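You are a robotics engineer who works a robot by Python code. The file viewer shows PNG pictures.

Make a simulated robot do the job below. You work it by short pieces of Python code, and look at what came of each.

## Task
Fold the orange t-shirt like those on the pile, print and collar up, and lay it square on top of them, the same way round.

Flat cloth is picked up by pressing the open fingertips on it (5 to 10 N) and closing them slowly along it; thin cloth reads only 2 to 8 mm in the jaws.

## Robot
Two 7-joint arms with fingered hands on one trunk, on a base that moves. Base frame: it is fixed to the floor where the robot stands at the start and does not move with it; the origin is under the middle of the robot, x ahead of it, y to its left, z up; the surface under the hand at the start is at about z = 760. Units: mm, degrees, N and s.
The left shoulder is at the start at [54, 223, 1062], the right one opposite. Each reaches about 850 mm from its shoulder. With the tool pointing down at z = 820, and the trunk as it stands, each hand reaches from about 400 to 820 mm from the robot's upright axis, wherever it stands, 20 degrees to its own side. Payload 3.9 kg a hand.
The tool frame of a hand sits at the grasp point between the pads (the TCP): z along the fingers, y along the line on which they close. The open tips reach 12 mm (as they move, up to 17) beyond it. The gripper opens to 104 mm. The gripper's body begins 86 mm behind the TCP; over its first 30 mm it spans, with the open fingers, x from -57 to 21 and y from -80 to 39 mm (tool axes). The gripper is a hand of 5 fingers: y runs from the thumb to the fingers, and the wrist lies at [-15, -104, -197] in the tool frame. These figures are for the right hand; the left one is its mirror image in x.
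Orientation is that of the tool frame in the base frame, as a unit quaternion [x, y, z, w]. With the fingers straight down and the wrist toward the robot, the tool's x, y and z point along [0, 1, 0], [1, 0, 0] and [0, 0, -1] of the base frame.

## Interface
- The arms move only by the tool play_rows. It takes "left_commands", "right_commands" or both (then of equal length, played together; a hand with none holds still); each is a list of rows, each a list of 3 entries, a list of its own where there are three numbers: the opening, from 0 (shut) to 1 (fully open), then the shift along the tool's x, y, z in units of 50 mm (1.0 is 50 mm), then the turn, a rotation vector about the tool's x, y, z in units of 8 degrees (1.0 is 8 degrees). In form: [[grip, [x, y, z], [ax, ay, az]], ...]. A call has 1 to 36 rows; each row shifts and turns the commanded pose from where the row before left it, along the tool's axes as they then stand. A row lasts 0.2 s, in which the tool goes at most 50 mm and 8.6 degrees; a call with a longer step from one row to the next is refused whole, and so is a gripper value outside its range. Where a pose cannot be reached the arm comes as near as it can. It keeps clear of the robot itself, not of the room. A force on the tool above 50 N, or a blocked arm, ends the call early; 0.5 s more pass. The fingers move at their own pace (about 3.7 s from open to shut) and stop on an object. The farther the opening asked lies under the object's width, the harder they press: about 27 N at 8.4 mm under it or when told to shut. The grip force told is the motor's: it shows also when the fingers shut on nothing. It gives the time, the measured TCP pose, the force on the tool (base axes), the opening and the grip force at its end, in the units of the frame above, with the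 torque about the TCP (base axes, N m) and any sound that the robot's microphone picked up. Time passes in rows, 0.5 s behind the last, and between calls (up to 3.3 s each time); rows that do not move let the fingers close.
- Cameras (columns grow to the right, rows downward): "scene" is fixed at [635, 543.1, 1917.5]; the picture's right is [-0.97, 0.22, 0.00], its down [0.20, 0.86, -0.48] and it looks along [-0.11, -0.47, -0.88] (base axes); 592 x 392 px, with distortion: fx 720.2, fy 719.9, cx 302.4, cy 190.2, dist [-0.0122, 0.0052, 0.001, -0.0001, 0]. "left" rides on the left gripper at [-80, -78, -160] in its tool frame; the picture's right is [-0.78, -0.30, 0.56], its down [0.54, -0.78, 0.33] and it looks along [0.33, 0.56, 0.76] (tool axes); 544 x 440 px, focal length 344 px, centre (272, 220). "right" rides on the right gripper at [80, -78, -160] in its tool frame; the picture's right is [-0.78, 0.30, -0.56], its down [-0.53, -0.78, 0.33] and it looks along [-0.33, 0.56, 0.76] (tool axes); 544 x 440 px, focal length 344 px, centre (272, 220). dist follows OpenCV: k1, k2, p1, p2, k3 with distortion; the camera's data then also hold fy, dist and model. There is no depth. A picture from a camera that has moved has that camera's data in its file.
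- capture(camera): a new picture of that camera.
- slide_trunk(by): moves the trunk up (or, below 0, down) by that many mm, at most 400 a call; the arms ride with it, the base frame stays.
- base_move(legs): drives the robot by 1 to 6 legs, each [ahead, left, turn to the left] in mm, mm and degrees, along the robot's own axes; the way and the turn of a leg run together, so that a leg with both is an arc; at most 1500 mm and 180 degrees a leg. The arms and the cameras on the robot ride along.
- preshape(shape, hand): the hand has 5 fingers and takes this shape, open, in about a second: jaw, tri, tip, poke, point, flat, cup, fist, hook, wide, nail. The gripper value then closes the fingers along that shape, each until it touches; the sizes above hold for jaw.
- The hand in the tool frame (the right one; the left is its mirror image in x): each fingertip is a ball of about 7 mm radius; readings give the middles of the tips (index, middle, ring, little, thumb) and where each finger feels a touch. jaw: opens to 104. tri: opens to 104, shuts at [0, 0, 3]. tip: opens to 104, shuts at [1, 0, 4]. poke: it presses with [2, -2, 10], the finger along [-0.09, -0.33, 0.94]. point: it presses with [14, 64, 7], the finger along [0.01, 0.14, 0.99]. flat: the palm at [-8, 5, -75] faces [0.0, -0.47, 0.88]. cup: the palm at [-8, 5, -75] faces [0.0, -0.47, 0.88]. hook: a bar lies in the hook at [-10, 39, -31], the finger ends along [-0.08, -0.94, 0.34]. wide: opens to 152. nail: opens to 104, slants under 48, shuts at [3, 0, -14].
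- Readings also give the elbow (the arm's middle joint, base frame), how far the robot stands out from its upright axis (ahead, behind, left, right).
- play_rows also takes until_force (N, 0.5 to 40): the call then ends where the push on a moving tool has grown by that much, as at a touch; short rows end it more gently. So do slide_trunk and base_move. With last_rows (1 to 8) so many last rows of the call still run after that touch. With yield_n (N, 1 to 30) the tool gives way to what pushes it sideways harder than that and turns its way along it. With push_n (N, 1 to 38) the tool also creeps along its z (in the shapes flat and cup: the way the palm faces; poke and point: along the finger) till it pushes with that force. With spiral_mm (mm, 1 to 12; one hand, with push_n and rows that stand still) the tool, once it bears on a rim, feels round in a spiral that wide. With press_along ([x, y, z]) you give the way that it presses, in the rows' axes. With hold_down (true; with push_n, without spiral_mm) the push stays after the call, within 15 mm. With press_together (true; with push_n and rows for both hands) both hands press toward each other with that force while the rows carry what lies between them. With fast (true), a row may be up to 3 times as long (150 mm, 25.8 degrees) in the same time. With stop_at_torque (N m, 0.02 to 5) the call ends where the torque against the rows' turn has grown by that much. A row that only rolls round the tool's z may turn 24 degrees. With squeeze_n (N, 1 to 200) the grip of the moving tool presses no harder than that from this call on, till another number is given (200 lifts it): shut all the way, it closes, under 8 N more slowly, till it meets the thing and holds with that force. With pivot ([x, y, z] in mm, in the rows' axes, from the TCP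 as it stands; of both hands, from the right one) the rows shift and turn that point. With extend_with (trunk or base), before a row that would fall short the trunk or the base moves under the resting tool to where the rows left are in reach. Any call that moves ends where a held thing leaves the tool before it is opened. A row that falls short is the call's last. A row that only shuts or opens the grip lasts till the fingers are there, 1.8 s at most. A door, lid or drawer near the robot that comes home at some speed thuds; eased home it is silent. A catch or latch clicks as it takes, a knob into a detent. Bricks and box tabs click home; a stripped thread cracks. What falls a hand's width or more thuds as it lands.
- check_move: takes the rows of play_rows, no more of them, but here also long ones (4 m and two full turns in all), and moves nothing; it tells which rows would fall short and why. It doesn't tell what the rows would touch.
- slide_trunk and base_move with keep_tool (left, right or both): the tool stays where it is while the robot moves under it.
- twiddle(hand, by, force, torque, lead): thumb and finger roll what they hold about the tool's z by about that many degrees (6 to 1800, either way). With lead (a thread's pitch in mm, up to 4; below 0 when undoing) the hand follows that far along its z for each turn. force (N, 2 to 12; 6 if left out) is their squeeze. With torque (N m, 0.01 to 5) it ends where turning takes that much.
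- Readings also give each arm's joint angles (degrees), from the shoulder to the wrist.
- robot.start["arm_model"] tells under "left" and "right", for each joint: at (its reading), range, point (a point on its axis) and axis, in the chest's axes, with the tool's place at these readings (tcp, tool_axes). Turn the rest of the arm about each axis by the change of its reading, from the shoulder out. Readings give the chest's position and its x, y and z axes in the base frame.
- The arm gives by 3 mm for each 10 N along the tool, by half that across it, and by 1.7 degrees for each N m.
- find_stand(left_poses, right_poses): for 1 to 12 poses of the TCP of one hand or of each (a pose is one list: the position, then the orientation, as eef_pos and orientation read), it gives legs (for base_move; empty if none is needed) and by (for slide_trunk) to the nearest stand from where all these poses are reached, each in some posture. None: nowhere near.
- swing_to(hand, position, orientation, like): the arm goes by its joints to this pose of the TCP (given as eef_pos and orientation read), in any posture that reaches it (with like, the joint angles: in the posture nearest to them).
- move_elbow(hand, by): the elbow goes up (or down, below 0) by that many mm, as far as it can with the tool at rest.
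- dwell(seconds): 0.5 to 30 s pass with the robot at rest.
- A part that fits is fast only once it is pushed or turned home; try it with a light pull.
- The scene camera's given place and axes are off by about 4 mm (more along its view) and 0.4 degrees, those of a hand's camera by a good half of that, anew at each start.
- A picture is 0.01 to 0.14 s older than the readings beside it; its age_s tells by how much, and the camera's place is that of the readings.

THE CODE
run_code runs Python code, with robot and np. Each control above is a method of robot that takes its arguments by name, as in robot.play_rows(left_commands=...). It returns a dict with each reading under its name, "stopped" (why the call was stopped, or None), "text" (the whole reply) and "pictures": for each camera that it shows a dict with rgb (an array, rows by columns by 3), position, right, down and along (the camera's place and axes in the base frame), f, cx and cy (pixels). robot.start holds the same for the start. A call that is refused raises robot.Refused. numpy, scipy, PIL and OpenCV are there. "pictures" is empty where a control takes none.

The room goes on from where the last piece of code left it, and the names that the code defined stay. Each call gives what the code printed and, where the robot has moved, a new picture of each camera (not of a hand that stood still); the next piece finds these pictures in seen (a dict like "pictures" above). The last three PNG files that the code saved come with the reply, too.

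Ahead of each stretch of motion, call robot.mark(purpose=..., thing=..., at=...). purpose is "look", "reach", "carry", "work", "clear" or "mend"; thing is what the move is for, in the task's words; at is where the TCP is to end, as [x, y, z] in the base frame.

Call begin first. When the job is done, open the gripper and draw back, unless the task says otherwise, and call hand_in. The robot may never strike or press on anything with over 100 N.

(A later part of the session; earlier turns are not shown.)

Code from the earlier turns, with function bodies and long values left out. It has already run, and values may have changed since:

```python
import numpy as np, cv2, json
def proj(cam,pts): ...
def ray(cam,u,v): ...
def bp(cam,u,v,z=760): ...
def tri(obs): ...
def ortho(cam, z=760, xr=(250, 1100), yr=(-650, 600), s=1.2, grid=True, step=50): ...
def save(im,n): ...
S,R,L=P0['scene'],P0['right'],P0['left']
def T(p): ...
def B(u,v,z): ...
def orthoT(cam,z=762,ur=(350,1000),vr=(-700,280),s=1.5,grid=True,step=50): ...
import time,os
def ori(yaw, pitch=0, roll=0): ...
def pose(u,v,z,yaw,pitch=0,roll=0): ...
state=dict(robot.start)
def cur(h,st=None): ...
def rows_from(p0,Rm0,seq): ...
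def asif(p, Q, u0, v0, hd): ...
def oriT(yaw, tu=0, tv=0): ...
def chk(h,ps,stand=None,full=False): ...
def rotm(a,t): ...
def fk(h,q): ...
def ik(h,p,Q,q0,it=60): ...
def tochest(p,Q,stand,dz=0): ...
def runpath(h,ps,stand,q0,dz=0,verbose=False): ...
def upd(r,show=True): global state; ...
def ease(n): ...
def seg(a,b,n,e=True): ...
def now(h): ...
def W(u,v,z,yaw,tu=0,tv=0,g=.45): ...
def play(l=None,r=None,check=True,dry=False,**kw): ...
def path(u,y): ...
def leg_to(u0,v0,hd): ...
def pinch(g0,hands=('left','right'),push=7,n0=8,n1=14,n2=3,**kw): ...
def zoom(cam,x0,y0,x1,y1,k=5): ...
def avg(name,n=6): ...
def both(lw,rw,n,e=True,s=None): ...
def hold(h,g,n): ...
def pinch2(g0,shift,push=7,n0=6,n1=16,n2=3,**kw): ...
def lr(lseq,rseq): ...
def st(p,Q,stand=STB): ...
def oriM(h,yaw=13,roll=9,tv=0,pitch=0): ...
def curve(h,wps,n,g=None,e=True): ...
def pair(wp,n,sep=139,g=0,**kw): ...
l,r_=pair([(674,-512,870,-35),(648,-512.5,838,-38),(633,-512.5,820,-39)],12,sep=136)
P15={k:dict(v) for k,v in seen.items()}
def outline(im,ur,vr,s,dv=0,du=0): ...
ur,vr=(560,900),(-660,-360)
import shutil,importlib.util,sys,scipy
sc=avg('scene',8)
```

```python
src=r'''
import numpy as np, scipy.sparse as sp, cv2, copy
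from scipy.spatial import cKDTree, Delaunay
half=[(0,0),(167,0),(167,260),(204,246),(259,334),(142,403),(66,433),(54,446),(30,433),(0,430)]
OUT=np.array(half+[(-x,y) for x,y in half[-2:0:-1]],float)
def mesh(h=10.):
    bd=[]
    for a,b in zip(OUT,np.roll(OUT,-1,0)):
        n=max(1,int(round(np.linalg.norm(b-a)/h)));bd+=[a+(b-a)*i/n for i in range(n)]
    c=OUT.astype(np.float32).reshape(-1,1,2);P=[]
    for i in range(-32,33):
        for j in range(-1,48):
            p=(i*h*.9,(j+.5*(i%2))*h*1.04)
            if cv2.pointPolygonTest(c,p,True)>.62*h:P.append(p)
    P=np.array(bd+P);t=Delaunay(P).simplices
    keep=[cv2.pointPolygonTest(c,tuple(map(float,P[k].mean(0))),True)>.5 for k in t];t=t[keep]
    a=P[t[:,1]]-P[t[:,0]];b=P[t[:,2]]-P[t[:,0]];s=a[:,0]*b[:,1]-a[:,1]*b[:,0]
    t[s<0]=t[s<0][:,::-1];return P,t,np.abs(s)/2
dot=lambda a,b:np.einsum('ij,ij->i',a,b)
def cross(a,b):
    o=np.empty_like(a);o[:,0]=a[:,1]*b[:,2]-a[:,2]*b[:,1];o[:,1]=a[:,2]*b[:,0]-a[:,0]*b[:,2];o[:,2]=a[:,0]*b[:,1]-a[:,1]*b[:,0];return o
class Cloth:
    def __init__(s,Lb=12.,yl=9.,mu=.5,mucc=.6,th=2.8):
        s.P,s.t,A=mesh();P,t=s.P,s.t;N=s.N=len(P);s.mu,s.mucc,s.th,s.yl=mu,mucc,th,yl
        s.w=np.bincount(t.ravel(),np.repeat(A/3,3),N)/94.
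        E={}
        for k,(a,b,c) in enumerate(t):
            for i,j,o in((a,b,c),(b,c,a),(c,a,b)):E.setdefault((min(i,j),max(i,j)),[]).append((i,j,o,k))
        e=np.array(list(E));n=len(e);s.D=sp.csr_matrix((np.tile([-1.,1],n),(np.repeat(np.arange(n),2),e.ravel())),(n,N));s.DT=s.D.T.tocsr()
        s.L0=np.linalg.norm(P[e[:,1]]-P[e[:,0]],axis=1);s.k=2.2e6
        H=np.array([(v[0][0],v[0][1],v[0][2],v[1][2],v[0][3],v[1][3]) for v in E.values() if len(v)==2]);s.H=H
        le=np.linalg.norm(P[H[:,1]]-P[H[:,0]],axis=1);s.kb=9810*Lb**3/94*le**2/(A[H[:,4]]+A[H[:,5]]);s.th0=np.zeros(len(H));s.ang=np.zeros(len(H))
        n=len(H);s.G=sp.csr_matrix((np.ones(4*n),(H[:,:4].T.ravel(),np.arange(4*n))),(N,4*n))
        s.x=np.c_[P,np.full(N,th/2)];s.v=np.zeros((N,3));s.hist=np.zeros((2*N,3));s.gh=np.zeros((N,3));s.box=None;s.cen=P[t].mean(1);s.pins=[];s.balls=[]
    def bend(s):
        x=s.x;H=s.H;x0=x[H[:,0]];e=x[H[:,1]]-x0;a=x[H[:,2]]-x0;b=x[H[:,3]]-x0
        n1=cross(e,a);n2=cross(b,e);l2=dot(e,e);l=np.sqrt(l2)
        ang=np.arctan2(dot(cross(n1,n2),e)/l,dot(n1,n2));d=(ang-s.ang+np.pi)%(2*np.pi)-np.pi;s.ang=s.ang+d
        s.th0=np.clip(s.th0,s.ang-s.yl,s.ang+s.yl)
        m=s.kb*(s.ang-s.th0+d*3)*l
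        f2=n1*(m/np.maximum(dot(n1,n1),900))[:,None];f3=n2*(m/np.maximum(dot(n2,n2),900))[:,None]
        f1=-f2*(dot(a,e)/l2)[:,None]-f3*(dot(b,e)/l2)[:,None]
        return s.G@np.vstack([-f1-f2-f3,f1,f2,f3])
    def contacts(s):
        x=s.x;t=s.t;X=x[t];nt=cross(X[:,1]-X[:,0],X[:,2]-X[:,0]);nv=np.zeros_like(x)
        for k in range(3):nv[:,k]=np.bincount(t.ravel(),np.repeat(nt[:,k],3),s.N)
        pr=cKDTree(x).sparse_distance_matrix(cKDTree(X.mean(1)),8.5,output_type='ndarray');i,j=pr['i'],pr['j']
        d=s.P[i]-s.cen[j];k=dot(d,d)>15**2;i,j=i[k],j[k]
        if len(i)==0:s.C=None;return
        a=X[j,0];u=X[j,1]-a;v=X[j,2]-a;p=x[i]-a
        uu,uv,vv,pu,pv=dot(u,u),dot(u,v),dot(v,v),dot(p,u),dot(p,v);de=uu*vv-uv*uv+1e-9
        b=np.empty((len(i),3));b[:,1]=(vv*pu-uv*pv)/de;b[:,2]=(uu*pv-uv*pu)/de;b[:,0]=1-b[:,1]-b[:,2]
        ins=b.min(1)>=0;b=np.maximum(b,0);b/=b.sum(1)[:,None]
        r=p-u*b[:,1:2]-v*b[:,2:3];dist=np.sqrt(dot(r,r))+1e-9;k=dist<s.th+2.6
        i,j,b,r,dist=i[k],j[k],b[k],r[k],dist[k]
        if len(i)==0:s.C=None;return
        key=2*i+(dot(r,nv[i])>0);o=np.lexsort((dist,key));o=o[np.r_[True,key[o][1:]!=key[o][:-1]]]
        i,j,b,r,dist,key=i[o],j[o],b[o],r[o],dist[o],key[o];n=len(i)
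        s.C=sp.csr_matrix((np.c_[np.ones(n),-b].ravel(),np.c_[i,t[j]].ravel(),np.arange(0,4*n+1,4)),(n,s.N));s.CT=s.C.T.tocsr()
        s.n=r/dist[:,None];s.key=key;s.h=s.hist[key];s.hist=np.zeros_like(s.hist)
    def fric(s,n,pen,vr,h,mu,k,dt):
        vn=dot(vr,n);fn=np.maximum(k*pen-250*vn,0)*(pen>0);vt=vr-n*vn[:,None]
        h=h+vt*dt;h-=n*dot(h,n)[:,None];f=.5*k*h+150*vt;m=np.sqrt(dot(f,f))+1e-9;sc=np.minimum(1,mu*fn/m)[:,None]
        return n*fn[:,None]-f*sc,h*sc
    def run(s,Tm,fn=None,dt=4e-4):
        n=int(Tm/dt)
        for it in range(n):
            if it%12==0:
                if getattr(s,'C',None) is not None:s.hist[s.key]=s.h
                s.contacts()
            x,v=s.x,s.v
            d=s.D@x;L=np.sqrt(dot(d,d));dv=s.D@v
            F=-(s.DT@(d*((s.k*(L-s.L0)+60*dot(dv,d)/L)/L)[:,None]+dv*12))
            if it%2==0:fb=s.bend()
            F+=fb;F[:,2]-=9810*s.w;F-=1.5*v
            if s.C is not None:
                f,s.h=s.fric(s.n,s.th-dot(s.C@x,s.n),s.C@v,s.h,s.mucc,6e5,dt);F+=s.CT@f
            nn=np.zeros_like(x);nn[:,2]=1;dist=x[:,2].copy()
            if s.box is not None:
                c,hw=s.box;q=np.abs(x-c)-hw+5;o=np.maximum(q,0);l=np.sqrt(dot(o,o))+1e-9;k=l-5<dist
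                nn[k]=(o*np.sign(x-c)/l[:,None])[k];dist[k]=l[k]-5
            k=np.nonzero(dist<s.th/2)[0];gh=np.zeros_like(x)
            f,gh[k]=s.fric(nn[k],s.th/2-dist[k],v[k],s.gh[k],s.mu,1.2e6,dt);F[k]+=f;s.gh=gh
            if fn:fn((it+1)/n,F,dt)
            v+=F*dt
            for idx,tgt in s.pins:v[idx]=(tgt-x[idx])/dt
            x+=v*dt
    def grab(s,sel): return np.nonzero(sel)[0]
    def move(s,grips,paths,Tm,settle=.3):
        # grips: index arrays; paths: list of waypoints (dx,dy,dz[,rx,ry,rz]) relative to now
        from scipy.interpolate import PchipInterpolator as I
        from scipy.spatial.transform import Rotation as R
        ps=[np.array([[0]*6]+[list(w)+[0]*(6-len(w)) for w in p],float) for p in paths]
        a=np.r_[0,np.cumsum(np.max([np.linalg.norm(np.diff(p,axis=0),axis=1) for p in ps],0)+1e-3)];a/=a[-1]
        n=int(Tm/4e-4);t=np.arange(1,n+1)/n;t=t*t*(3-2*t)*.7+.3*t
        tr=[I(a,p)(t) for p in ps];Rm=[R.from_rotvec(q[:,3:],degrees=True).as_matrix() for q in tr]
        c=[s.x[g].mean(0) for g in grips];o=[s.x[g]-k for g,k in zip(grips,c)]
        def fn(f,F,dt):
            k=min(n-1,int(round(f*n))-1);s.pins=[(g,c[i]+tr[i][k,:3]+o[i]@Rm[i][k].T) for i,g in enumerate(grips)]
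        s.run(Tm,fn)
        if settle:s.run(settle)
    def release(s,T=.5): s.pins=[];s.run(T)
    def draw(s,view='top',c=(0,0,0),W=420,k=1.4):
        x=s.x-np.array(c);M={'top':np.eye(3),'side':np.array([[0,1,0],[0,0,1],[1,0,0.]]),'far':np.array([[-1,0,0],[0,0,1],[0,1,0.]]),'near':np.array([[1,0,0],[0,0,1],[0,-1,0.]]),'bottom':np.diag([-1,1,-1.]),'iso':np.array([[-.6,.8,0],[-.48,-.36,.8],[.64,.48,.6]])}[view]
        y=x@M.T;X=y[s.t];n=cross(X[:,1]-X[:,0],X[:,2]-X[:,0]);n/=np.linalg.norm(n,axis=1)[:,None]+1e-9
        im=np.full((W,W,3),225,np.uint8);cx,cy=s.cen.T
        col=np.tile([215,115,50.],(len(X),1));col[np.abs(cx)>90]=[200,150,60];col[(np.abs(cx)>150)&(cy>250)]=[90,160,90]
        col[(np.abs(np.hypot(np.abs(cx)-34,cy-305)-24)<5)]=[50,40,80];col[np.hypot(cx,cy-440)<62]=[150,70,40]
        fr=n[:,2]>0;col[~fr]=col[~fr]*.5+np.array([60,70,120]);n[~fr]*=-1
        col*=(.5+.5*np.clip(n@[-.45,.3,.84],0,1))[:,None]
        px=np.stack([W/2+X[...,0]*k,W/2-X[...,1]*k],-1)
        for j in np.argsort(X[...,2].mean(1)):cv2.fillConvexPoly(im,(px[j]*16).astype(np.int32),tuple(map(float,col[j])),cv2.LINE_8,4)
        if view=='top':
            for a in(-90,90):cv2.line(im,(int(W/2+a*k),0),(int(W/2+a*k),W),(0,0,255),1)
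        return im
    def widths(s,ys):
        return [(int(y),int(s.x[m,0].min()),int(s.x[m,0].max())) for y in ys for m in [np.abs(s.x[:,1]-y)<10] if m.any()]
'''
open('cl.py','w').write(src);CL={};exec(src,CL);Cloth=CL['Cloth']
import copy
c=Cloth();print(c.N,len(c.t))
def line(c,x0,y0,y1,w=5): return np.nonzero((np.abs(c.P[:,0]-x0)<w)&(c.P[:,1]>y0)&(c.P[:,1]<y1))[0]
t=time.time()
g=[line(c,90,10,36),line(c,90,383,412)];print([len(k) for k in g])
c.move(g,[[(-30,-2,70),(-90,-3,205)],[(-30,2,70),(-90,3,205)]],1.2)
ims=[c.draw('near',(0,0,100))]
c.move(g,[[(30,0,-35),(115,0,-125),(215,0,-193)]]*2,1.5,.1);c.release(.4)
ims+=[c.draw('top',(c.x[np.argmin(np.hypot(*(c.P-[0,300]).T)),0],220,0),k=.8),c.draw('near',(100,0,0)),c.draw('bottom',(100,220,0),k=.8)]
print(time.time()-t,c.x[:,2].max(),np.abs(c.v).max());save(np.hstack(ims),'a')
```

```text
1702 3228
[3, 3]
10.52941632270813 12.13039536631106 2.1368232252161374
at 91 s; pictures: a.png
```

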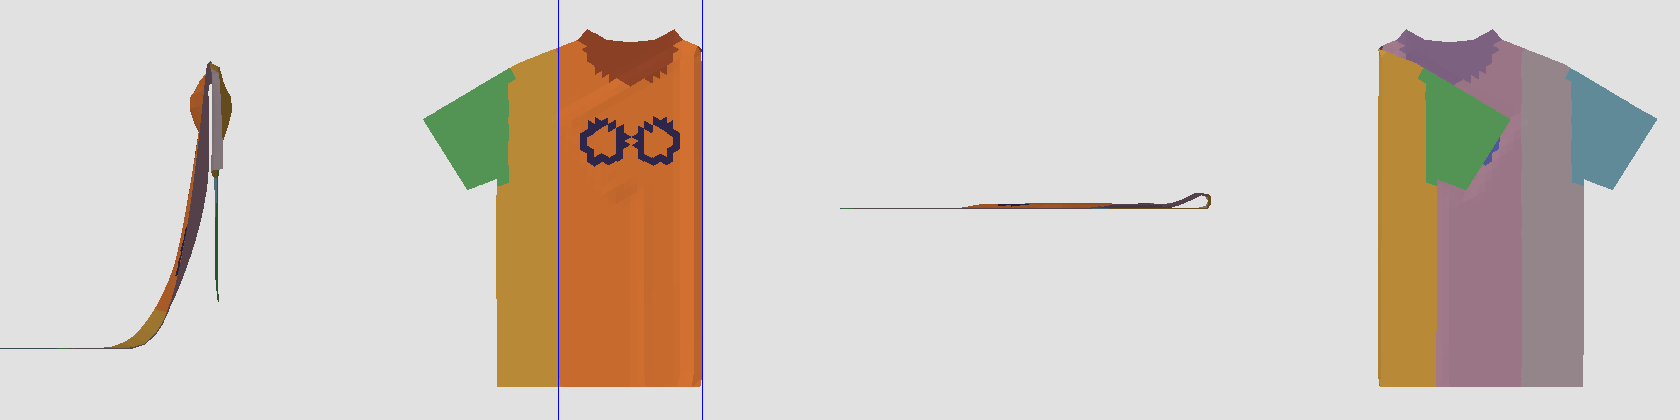

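```python
def vid(c,x,y): return int(np.argmin(np.hypot(*(c.P-[x,y]).T)))
def strip(**kw):
    c=Cloth(**kw)
    g=[line(c,90,10,36),line(c,90,383,412)]
    c.move(g,[[(-30,-2,70),(-90,-3,205)],[(-30,2,70),(-90,3,205)]],1.1,.2)
    c.move(g,[[(30,0,-35),(115,0,-125),(215,0,-193)]]*2,1.4,.1);c.release(.3)
    c.x[:,0]-=c.x[vid(c,0,300),0]
    g=[line(c,-90,10,36),line(c,-90,383,412)]
    c.move(g,[[(80,-2,88),(165,-3,190)],[(80,2,88),(165,3,190)]],1.2,.3)
    c.move(g,[[(-25,0,-35),(-85,0,-105),(-168,0,-180)]]*2,1.5,.1);c.release(.4)
    c.x[:,0]-=c.x[vid(c,0,300),0];return c
def under(c,x,y,rx=13,ry=6): return np.nonzero((np.abs(c.x[:,0]-x)<rx)&(np.abs(c.x[:,1]-y)<ry))[0]
def views(c,cen,k=1.4,vs=('top','iso','far','bottom')): return np.hstack([c.draw(v,cen,k=k) for v in vs])
def midhang(c):
    g=[under(c,-68,213),under(c,68,213)]
    c.move(g,[[(0,15,40),(0,85,120),(0,160,270)]]*2,1.5,.6)
    hang=views(c,(0,373,170),vs=('side','far','bottom','iso'))
    c.x[:,1]-=373-230;c.box=(np.array([0,103,0.]),np.array([90,103,33.]))
    c.move(g,[[(0,-9,-28),(0,-45,-46),(0,-125,-100),(0,-190,-180),(0,-228,-228)]]*2,2,.2)
    return g,hang
t=time.time();ims=[];CS={}
for kw in [dict(Lb=12),dict(Lb=17)]:
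    c=strip(**kw);CS[kw['Lb']]=copy.deepcopy(c);print(kw,c.widths([20,220,330,410]),c.x[:,2].max())
    g,hang=midhang(c);CS[kw['Lb'],'held']=(copy.deepcopy(c),g);c.release(.4);CS[kw['Lb'],'pile']=copy.deepcopy(c)
    print(c.widths([20,60,110,160,190]),c.x[:,2].max()-33,time.time()-t)
    ims+=[hang,views(c,(0,110,40))]
save(np.vstack(ims),'a')
```

```text
{'Lb': 12} [(20, -88, 88), (220, -87, 88), (330, -87, 88), (410, -87, 88)] 13.715307480393246
[(20, -96, 94), (60, -101, 100), (110, -114, 108), (160, -134, 116), (190, -117, 120)] 34.693153351265735 39.332855224609375
{'Lb': 17} [(20, -86, 88), (220, -85, 88), (330, -85, 88), (410, -86, 88)] 17.54829901588843
[(20, -113, 108), (60, -135, 125), (110, -157, 149), (160, -155, 147), (190, -117, 116)] 43.731744539089604 77.3202977180481
at 91 s; pictures: a.png
```

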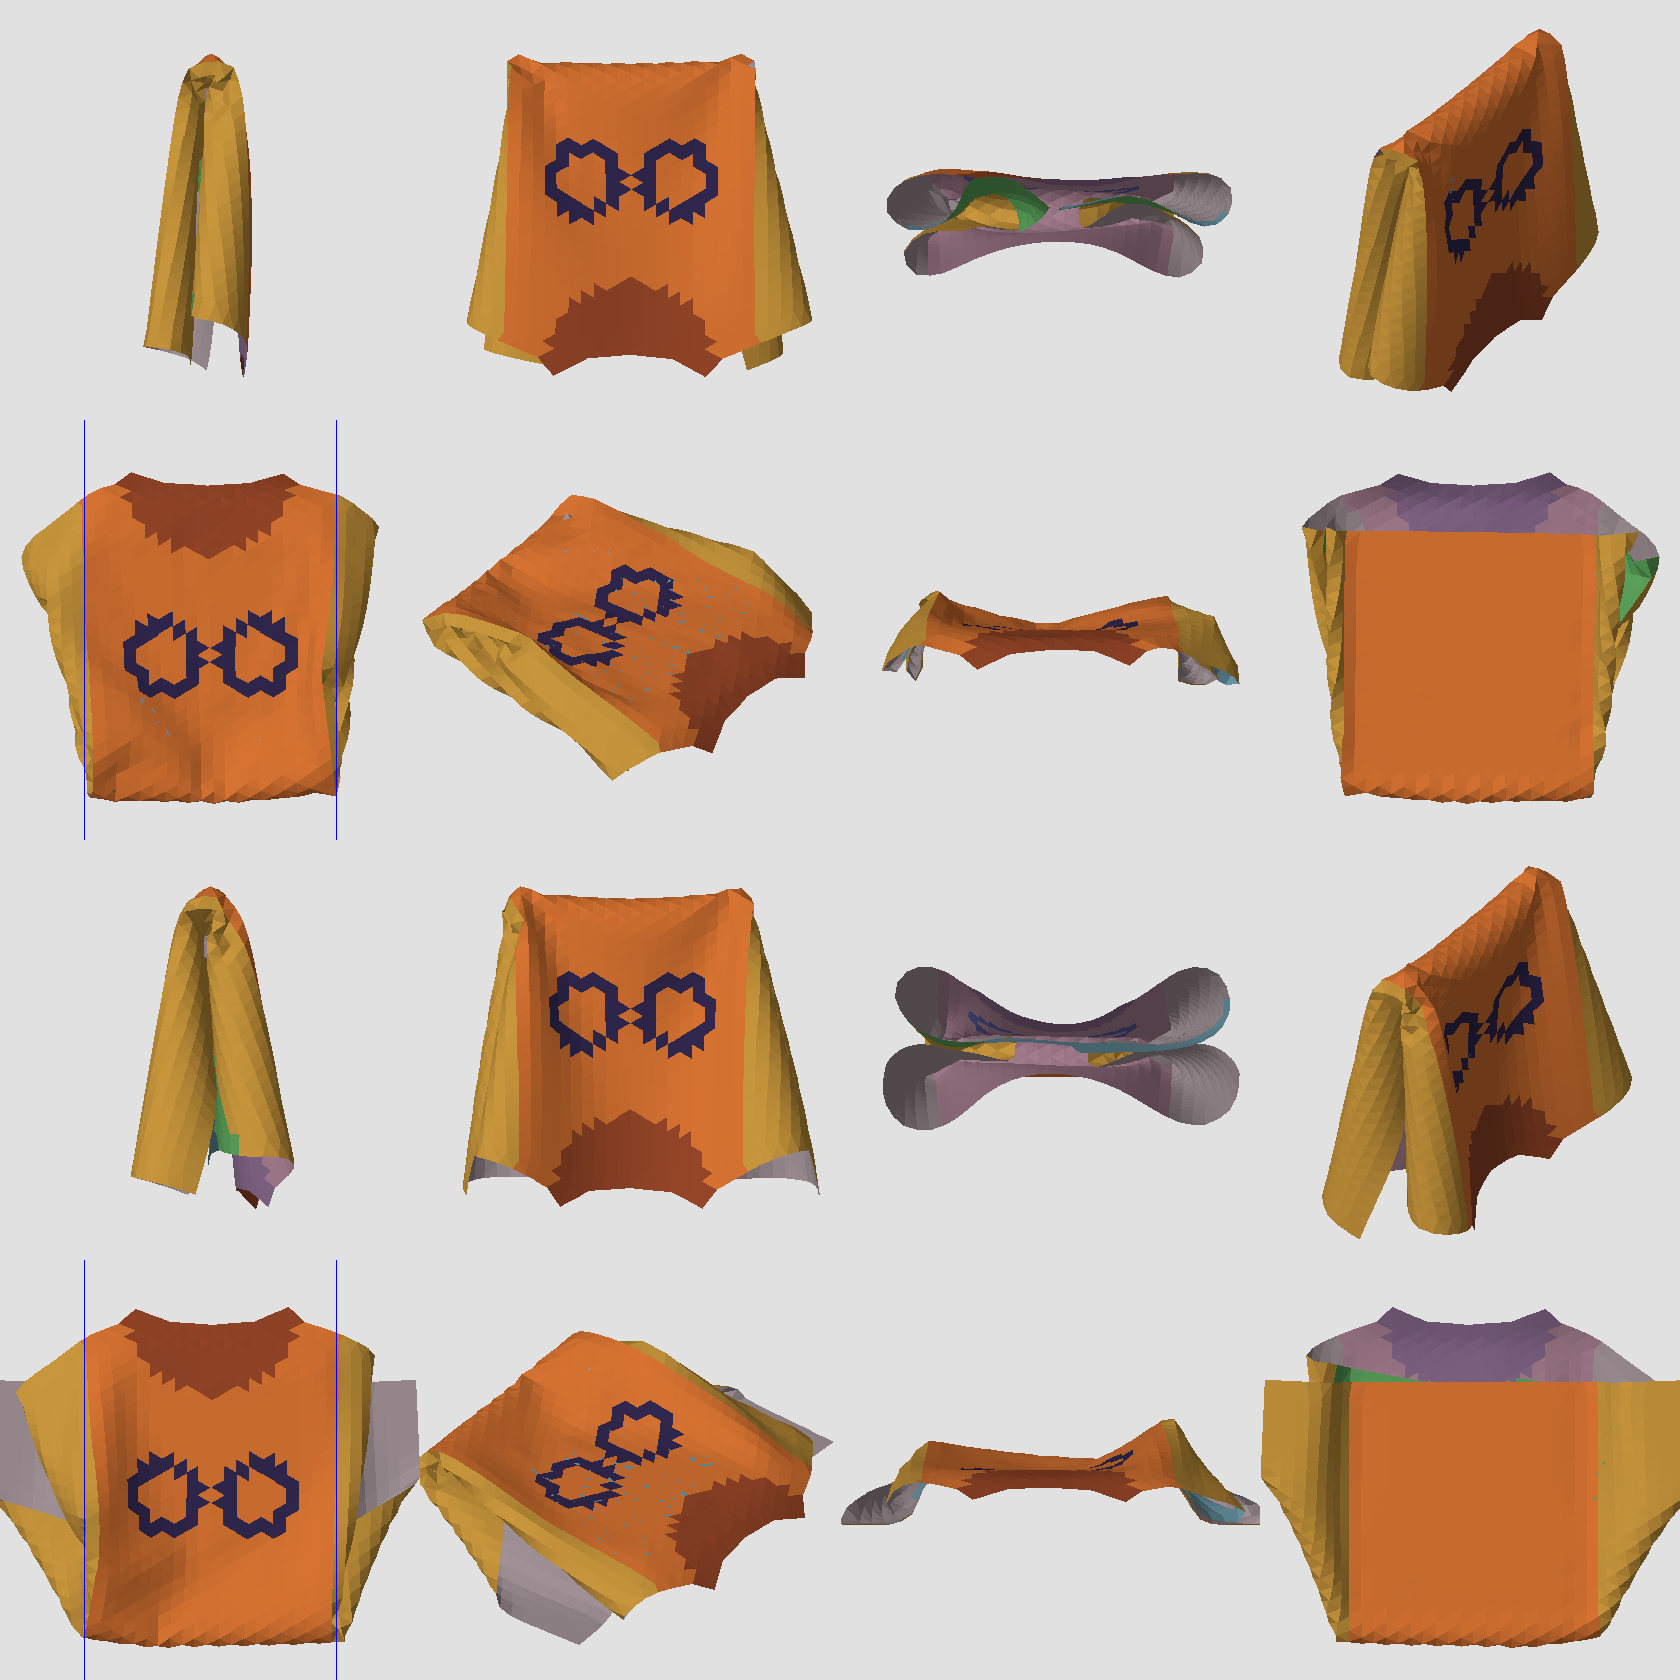

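```python
t=time.time();ims=[]
for kw in [dict(Lb=14,yl=.45),dict(Lb=13,yl=.8)]:
    key=tuple(kw.values())
    c=strip(**kw);CS[key]=copy.deepcopy(c);print(kw,c.widths([20,220,330,410]),c.x[:,2].max())
    g,hang=midhang(c);CS[key,'held']=(copy.deepcopy(c),g);c.release(.4);CS[key,'pile']=copy.deepcopy(c)
    print(c.widths([20,60,110,160,190]),c.x[:,2].max()-33,time.time()-t)
    ims+=[hang,views(c,(0,110,40))]
save(np.vstack(ims),'a')
```

```text
{'Lb': 14, 'yl': 0.45} [(20, -90, 87), (220, -87, 88), (330, -89, 89), (410, -89, 88)] 11.664446222751767
[(20, -90, 88), (60, -98, 89), (110, -108, 90), (160, -106, 98), (190, -105, 102)] 34.10891541253905 40.97183299064636
{'Lb': 13, 'yl': 0.8} [(20, -90, 87), (220, -88, 89), (330, -90, 89), (410, -89, 89)] 11.644422685851644
[(20, -92, 87), (60, -100, 94), (110, -109, 98), (160, -123, 105), (190, -115, 107)] 36.57471986658861 82.07928156852722
at 91 s; pictures: a.png
```

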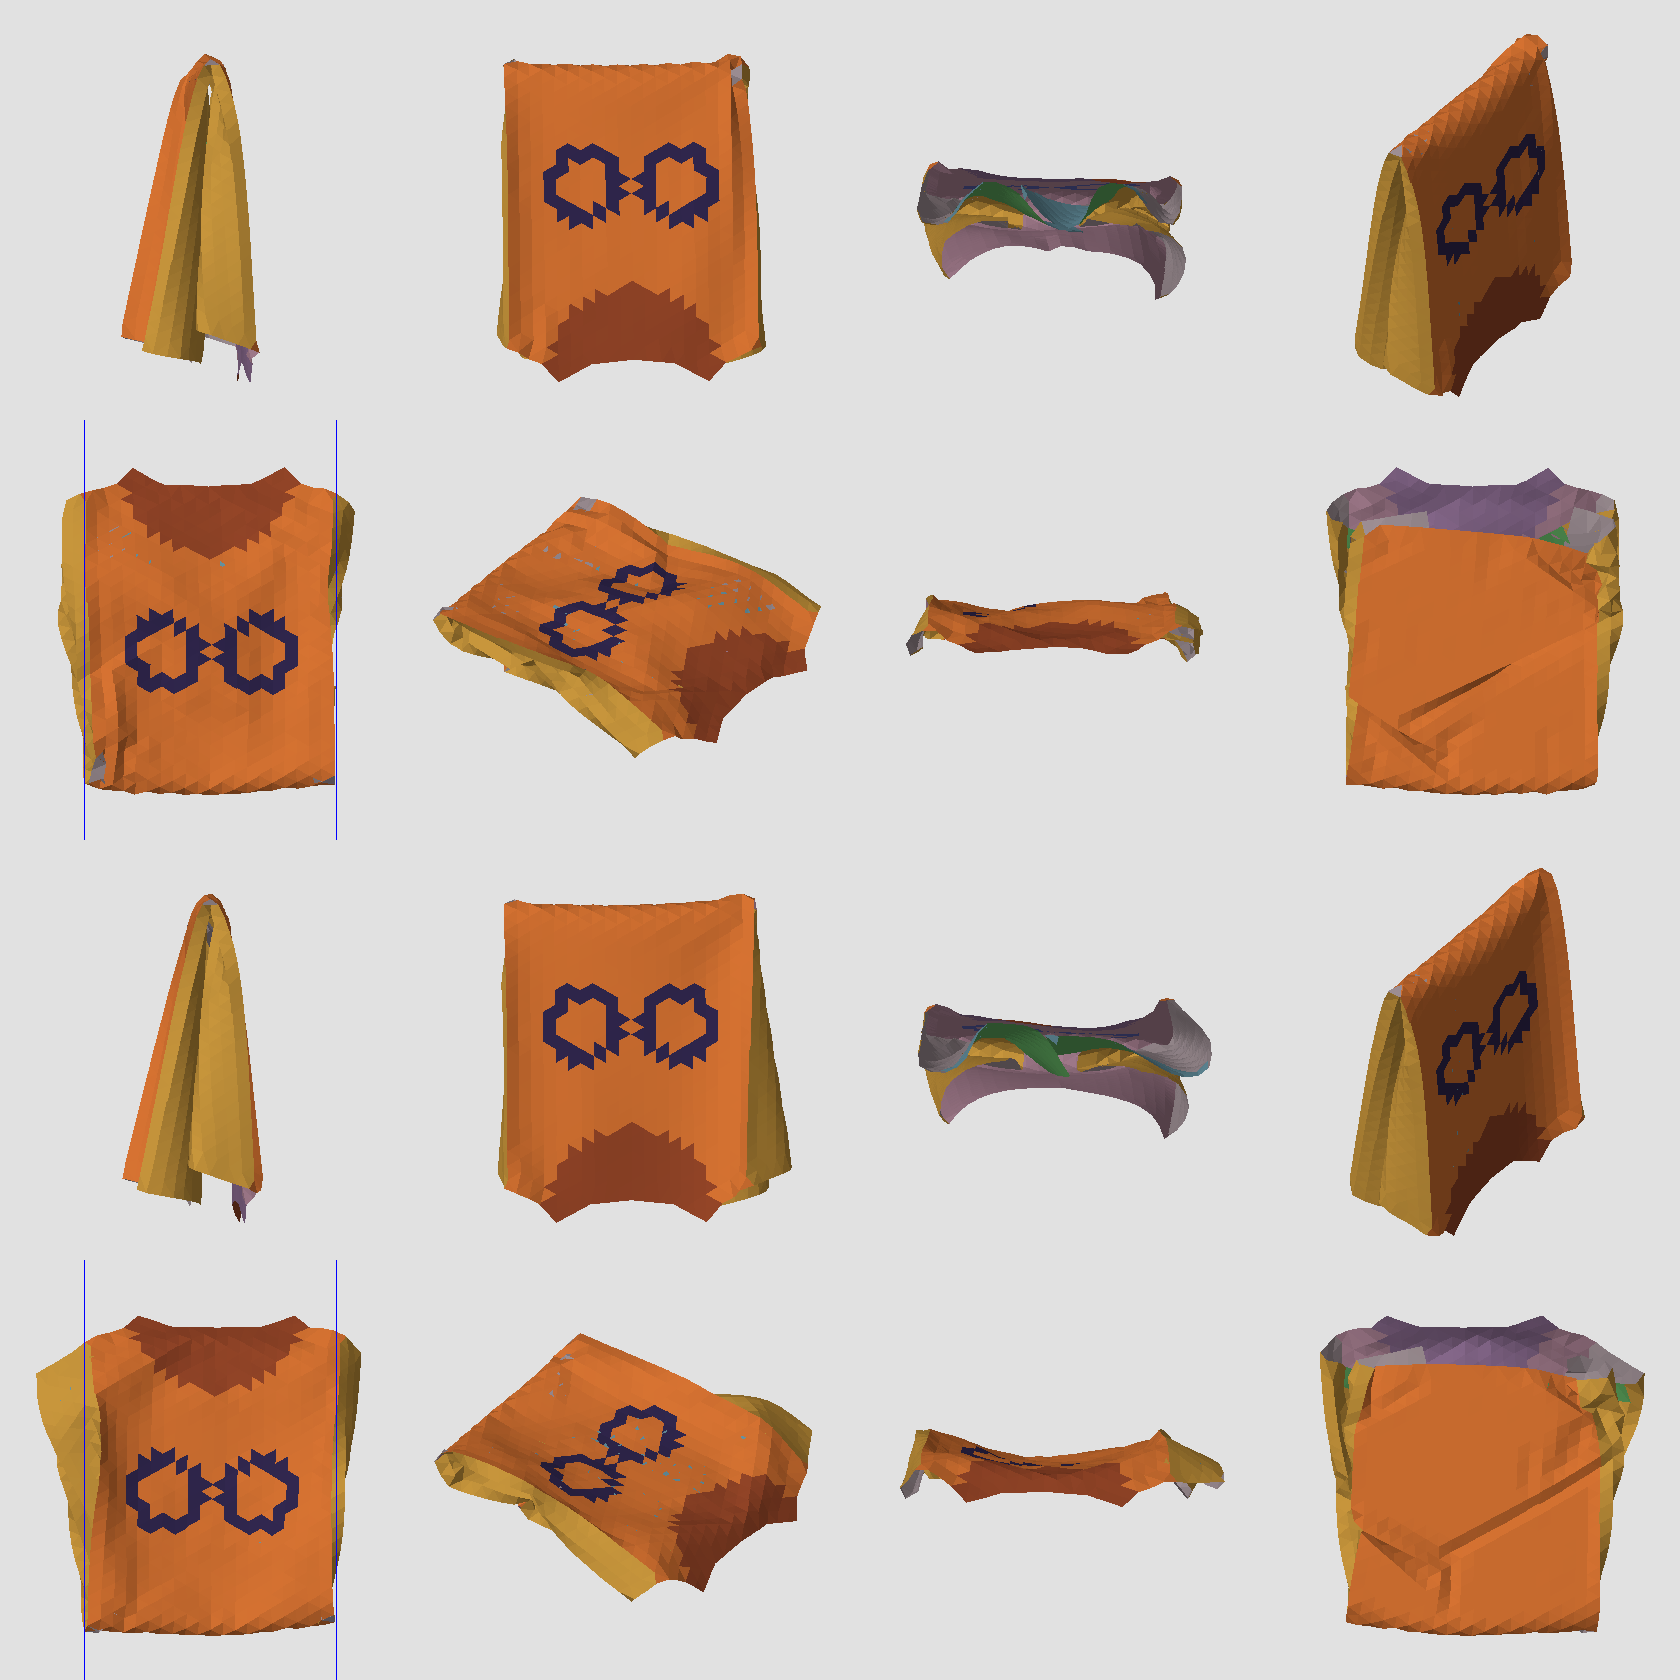

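```python
def mat(c,x,y,r=9): return np.nonzero(np.hypot(*(c.P-[x,y]).T)<r)[0]
def rep(c,n=''): print(n,c.widths([20,60,110,160,190]),'y',c.x[:,1].min().round(),c.x[:,1].max().round(),'h',(c.x[:,2].max()-33).round(),(np.percentile(c.x[:,2],90)-33).round())
def zlay(c):
    g=[under(c,-70,398),under(c,70,398)]
    c.move(g,[[(0,-30,50),(0,-190,220),(0,-370,470)]]*2,2.,.7)
    hang=views(c,(0,28,270),k=.85,vs=('side','far','bottom','iso'))
    c.x[:,1]-=28-225;c.box=(np.array([0,103,0.]),np.array([90,103,33.]))
    c.move(g,[[(0,-5,-40),(0,-50,-65),(0,-140,-155),(0,-228,-245)]]*2,1.8,.1)
    c.move(g,[[(0,25,-25),(0,100,-95),(0,180,-175)]]*2,1.6,.2)
    c.release(.4);return hang
t=time.time();ims=[]
for key in [(13,.8),12]:
    c=copy.deepcopy(CS[key]);ims.append(zlay(c));rep(c,key);ims.append(views(c,(0,110,40)));CS[key,'z']=c
print(time.time()-t);save(np.vstack(ims),'a')
ims=[]
for key in [(13,.8)]:
    c=copy.deepcopy(CS[key,'pile']);g=[mat(c,-60,432),mat(c,60,432)]
    c.move(g,[[(0,-30,55),(0,-100,130),(0,-185,200)]]*2,1.3,.4);ims.append(views(c,(0,80,130),vs=('side','far','top','iso')))
    c.move(g,[[(0,85,-70),(0,155,-145),(0,185,-195)]]*2,1.5,.2);c.release(.3);rep(c,key);ims.append(views(c,(0,110,40)))
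save(np.vstack(ims),'b')
```

```text
(13, 0.8) [(20, -131, 91), (60, -134, 92), (110, -140, 97), (160, -147, 99), (190, -151, 100)] y 3.0 229.0 h 40.0 22.0
12 [(20, -128, 138), (60, -153, 151), (110, -151, 152), (160, -148, 152), (190, -147, 153)] y -1.0 223.0 h 47.0 25.0
45.10870122909546
(13, 0.8) [(20, -94, 91), (60, -109, 97), (110, -124, 115), (160, -124, 107), (190, -117, 96)] y -13.0 214.0 h 38.0 23.0
at 91 s; pictures: a.png, b.png
```

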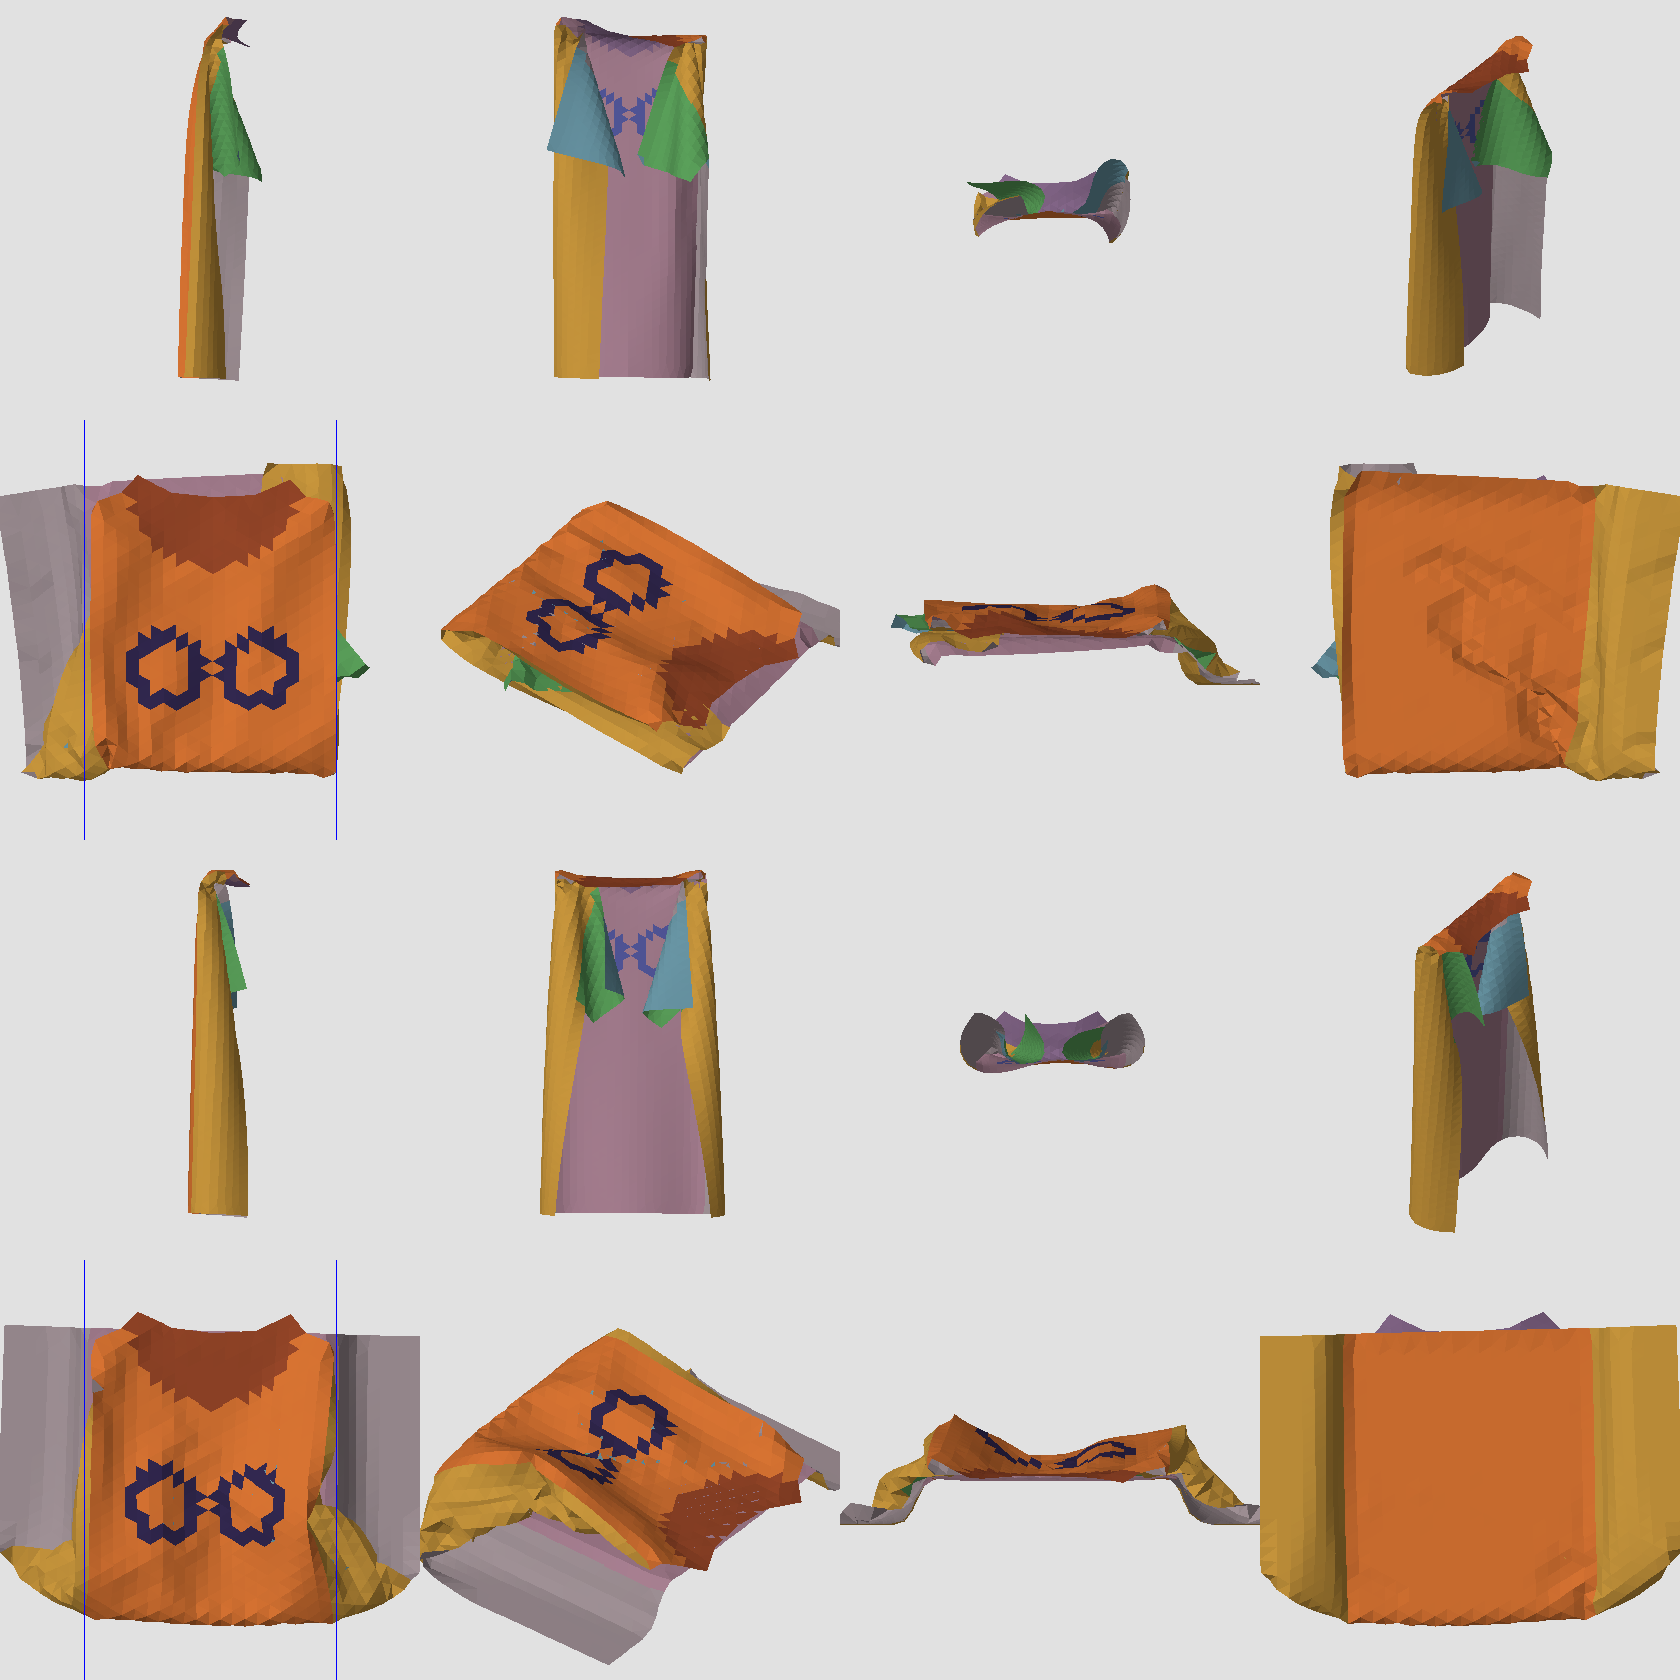

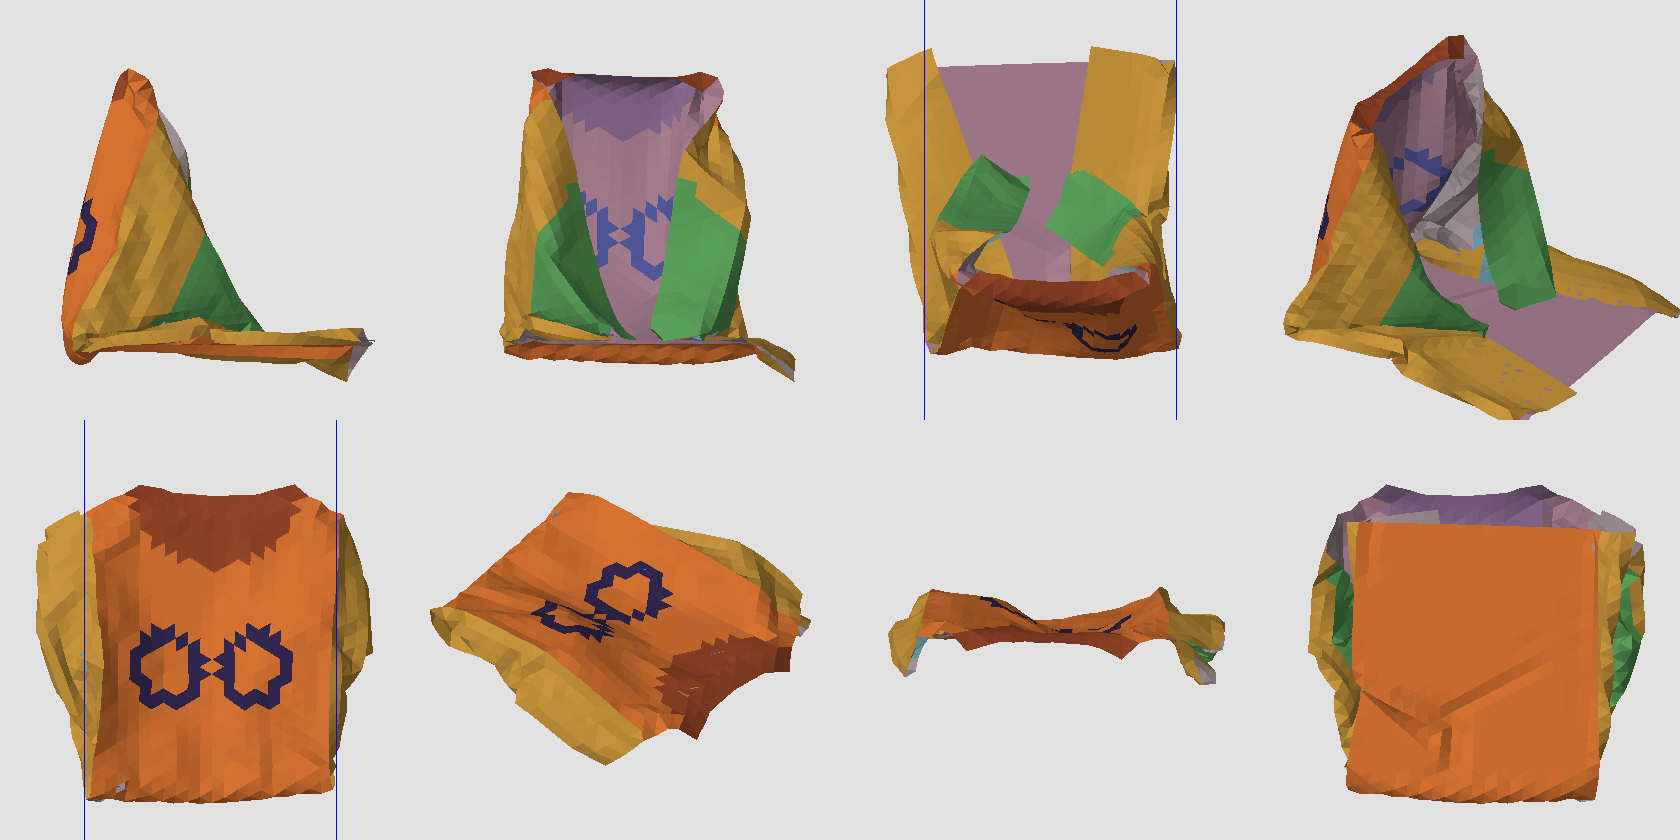

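```python
from scipy.interpolate import PchipInterpolator as PI
def fingers(c,path,Tm,r=7.5,mu=1.0,settle=0):
    # path: list of (K,2,3) capsule end points ; moved through in order
    path=np.array(path,float);a=np.r_[0,np.cumsum(np.linalg.norm(np.diff(path,axis=0),axis=-1).max((1,2))+1e-3)];a/=a[-1]
    n=int(Tm/4e-4);tr=PI(a,path)(np.arange(n+1)/n);st={'h':np.zeros((c.N,3)),'idx':None}
    dot=CL['dot']
    def fn(f,F,dt):
        k=min(n,max(1,int(round(f*n))));cp=tr[k];vel=(tr[k]-tr[k-1])/dt
        def near(x):
            d=cp[:,1]-cp[:,0];tt=np.clip(((x[:,None]-cp[None,:,0])*d).sum(-1)/((d*d).sum(-1)+1e-9),0,1)
            rr=x[:,None]-cp[None,:,0]-tt[...,None]*d;di=np.sqrt((rr*rr).sum(-1));j=di.argmin(1);i=np.arange(len(x));return rr[i,j],di[i,j],j,tt[i,j]
        if k%15==1 or st['idx'] is None: st['idx']=np.nonzero(near(c.x)[1]<r+7)[0];h=np.zeros((c.N,3));h[st['idx']]=st['h'][st['idx']];st['h']=h
        idx=st['idx']
        if len(idx)==0:return
        rr,di,j,tt=near(c.x[idx]);vv=vel[j,0]*(1-tt[:,None])+vel[j,1]*tt[:,None]
        ff,st['h'][idx]=c.fric(rr/(di[:,None]+1e-9),np.minimum(r+1.5-di,3),c.v[idx]-vv,st['h'][idx],mu,6e5,dt);F[idx]+=ff
    c.run(Tm,fn)
    if settle:c.run(settle)
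def sidefing(x,z,tilt,ys=(138,155,172,189),sides=(-1,1),L=70):
    t=np.radians(tilt);return [[(s*x,y,z),(s*(x+L*np.sin(t)),y,z+L*np.cos(t))] for s in sides for y in ys]
t=time.time();ims=[]
for key in [(13,.8),12]:
  for xin,z,tilt in [(72,46,65),(80,44,10)]:
    c=copy.deepcopy(CS[key,'pile'])
    fingers(c,[sidefing(145,20,tilt),sidefing(112,30,tilt),sidefing(98,z-2,tilt),sidefing(xin,z,tilt)],1.2,settle=0)
    im=c.draw('far',(0,110,40))
    fingers(c,[sidefing(xin,z,tilt),sidefing(140,z,tilt)],.6,settle=.4);rep(c,(key,xin,z,tilt));CS[key,'push',tilt]=c
    ims.append(np.hstack([im,views(c,(0,110,40),vs=('top','iso','far'))]))
print(time.time()-t);save(np.vstack(ims),'a')
```

```text
((13, 0.8), 72, 46, 65) [(20, -91, 87), (60, -100, 93), (110, -106, 94), (160, -121, 92), (190, -122, 101)] y -8.0 229.0 h 38.0 23.0
((13, 0.8), 80, 44, 10) [(20, -91, 87), (60, -99, 94), (110, -105, 96), (160, -122, 101), (190, -123, 102)] y -8.0 227.0 h 37.0 22.0
(12, 72, 46, 65) [(20, -96, 96), (60, -101, 102), (110, -115, 112), (160, -133, 116), (190, -118, 116)] y -16.0 222.0 h 31.0 15.0
(12, 80, 44, 10) [(20, -96, 96), (60, -100, 101), (110, -109, 111), (160, -136, 116), (190, -123, 116)] y -15.0 223.0 h 33.0 18.0
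38.91878271102905
at 91 s; pictures: a.png
```

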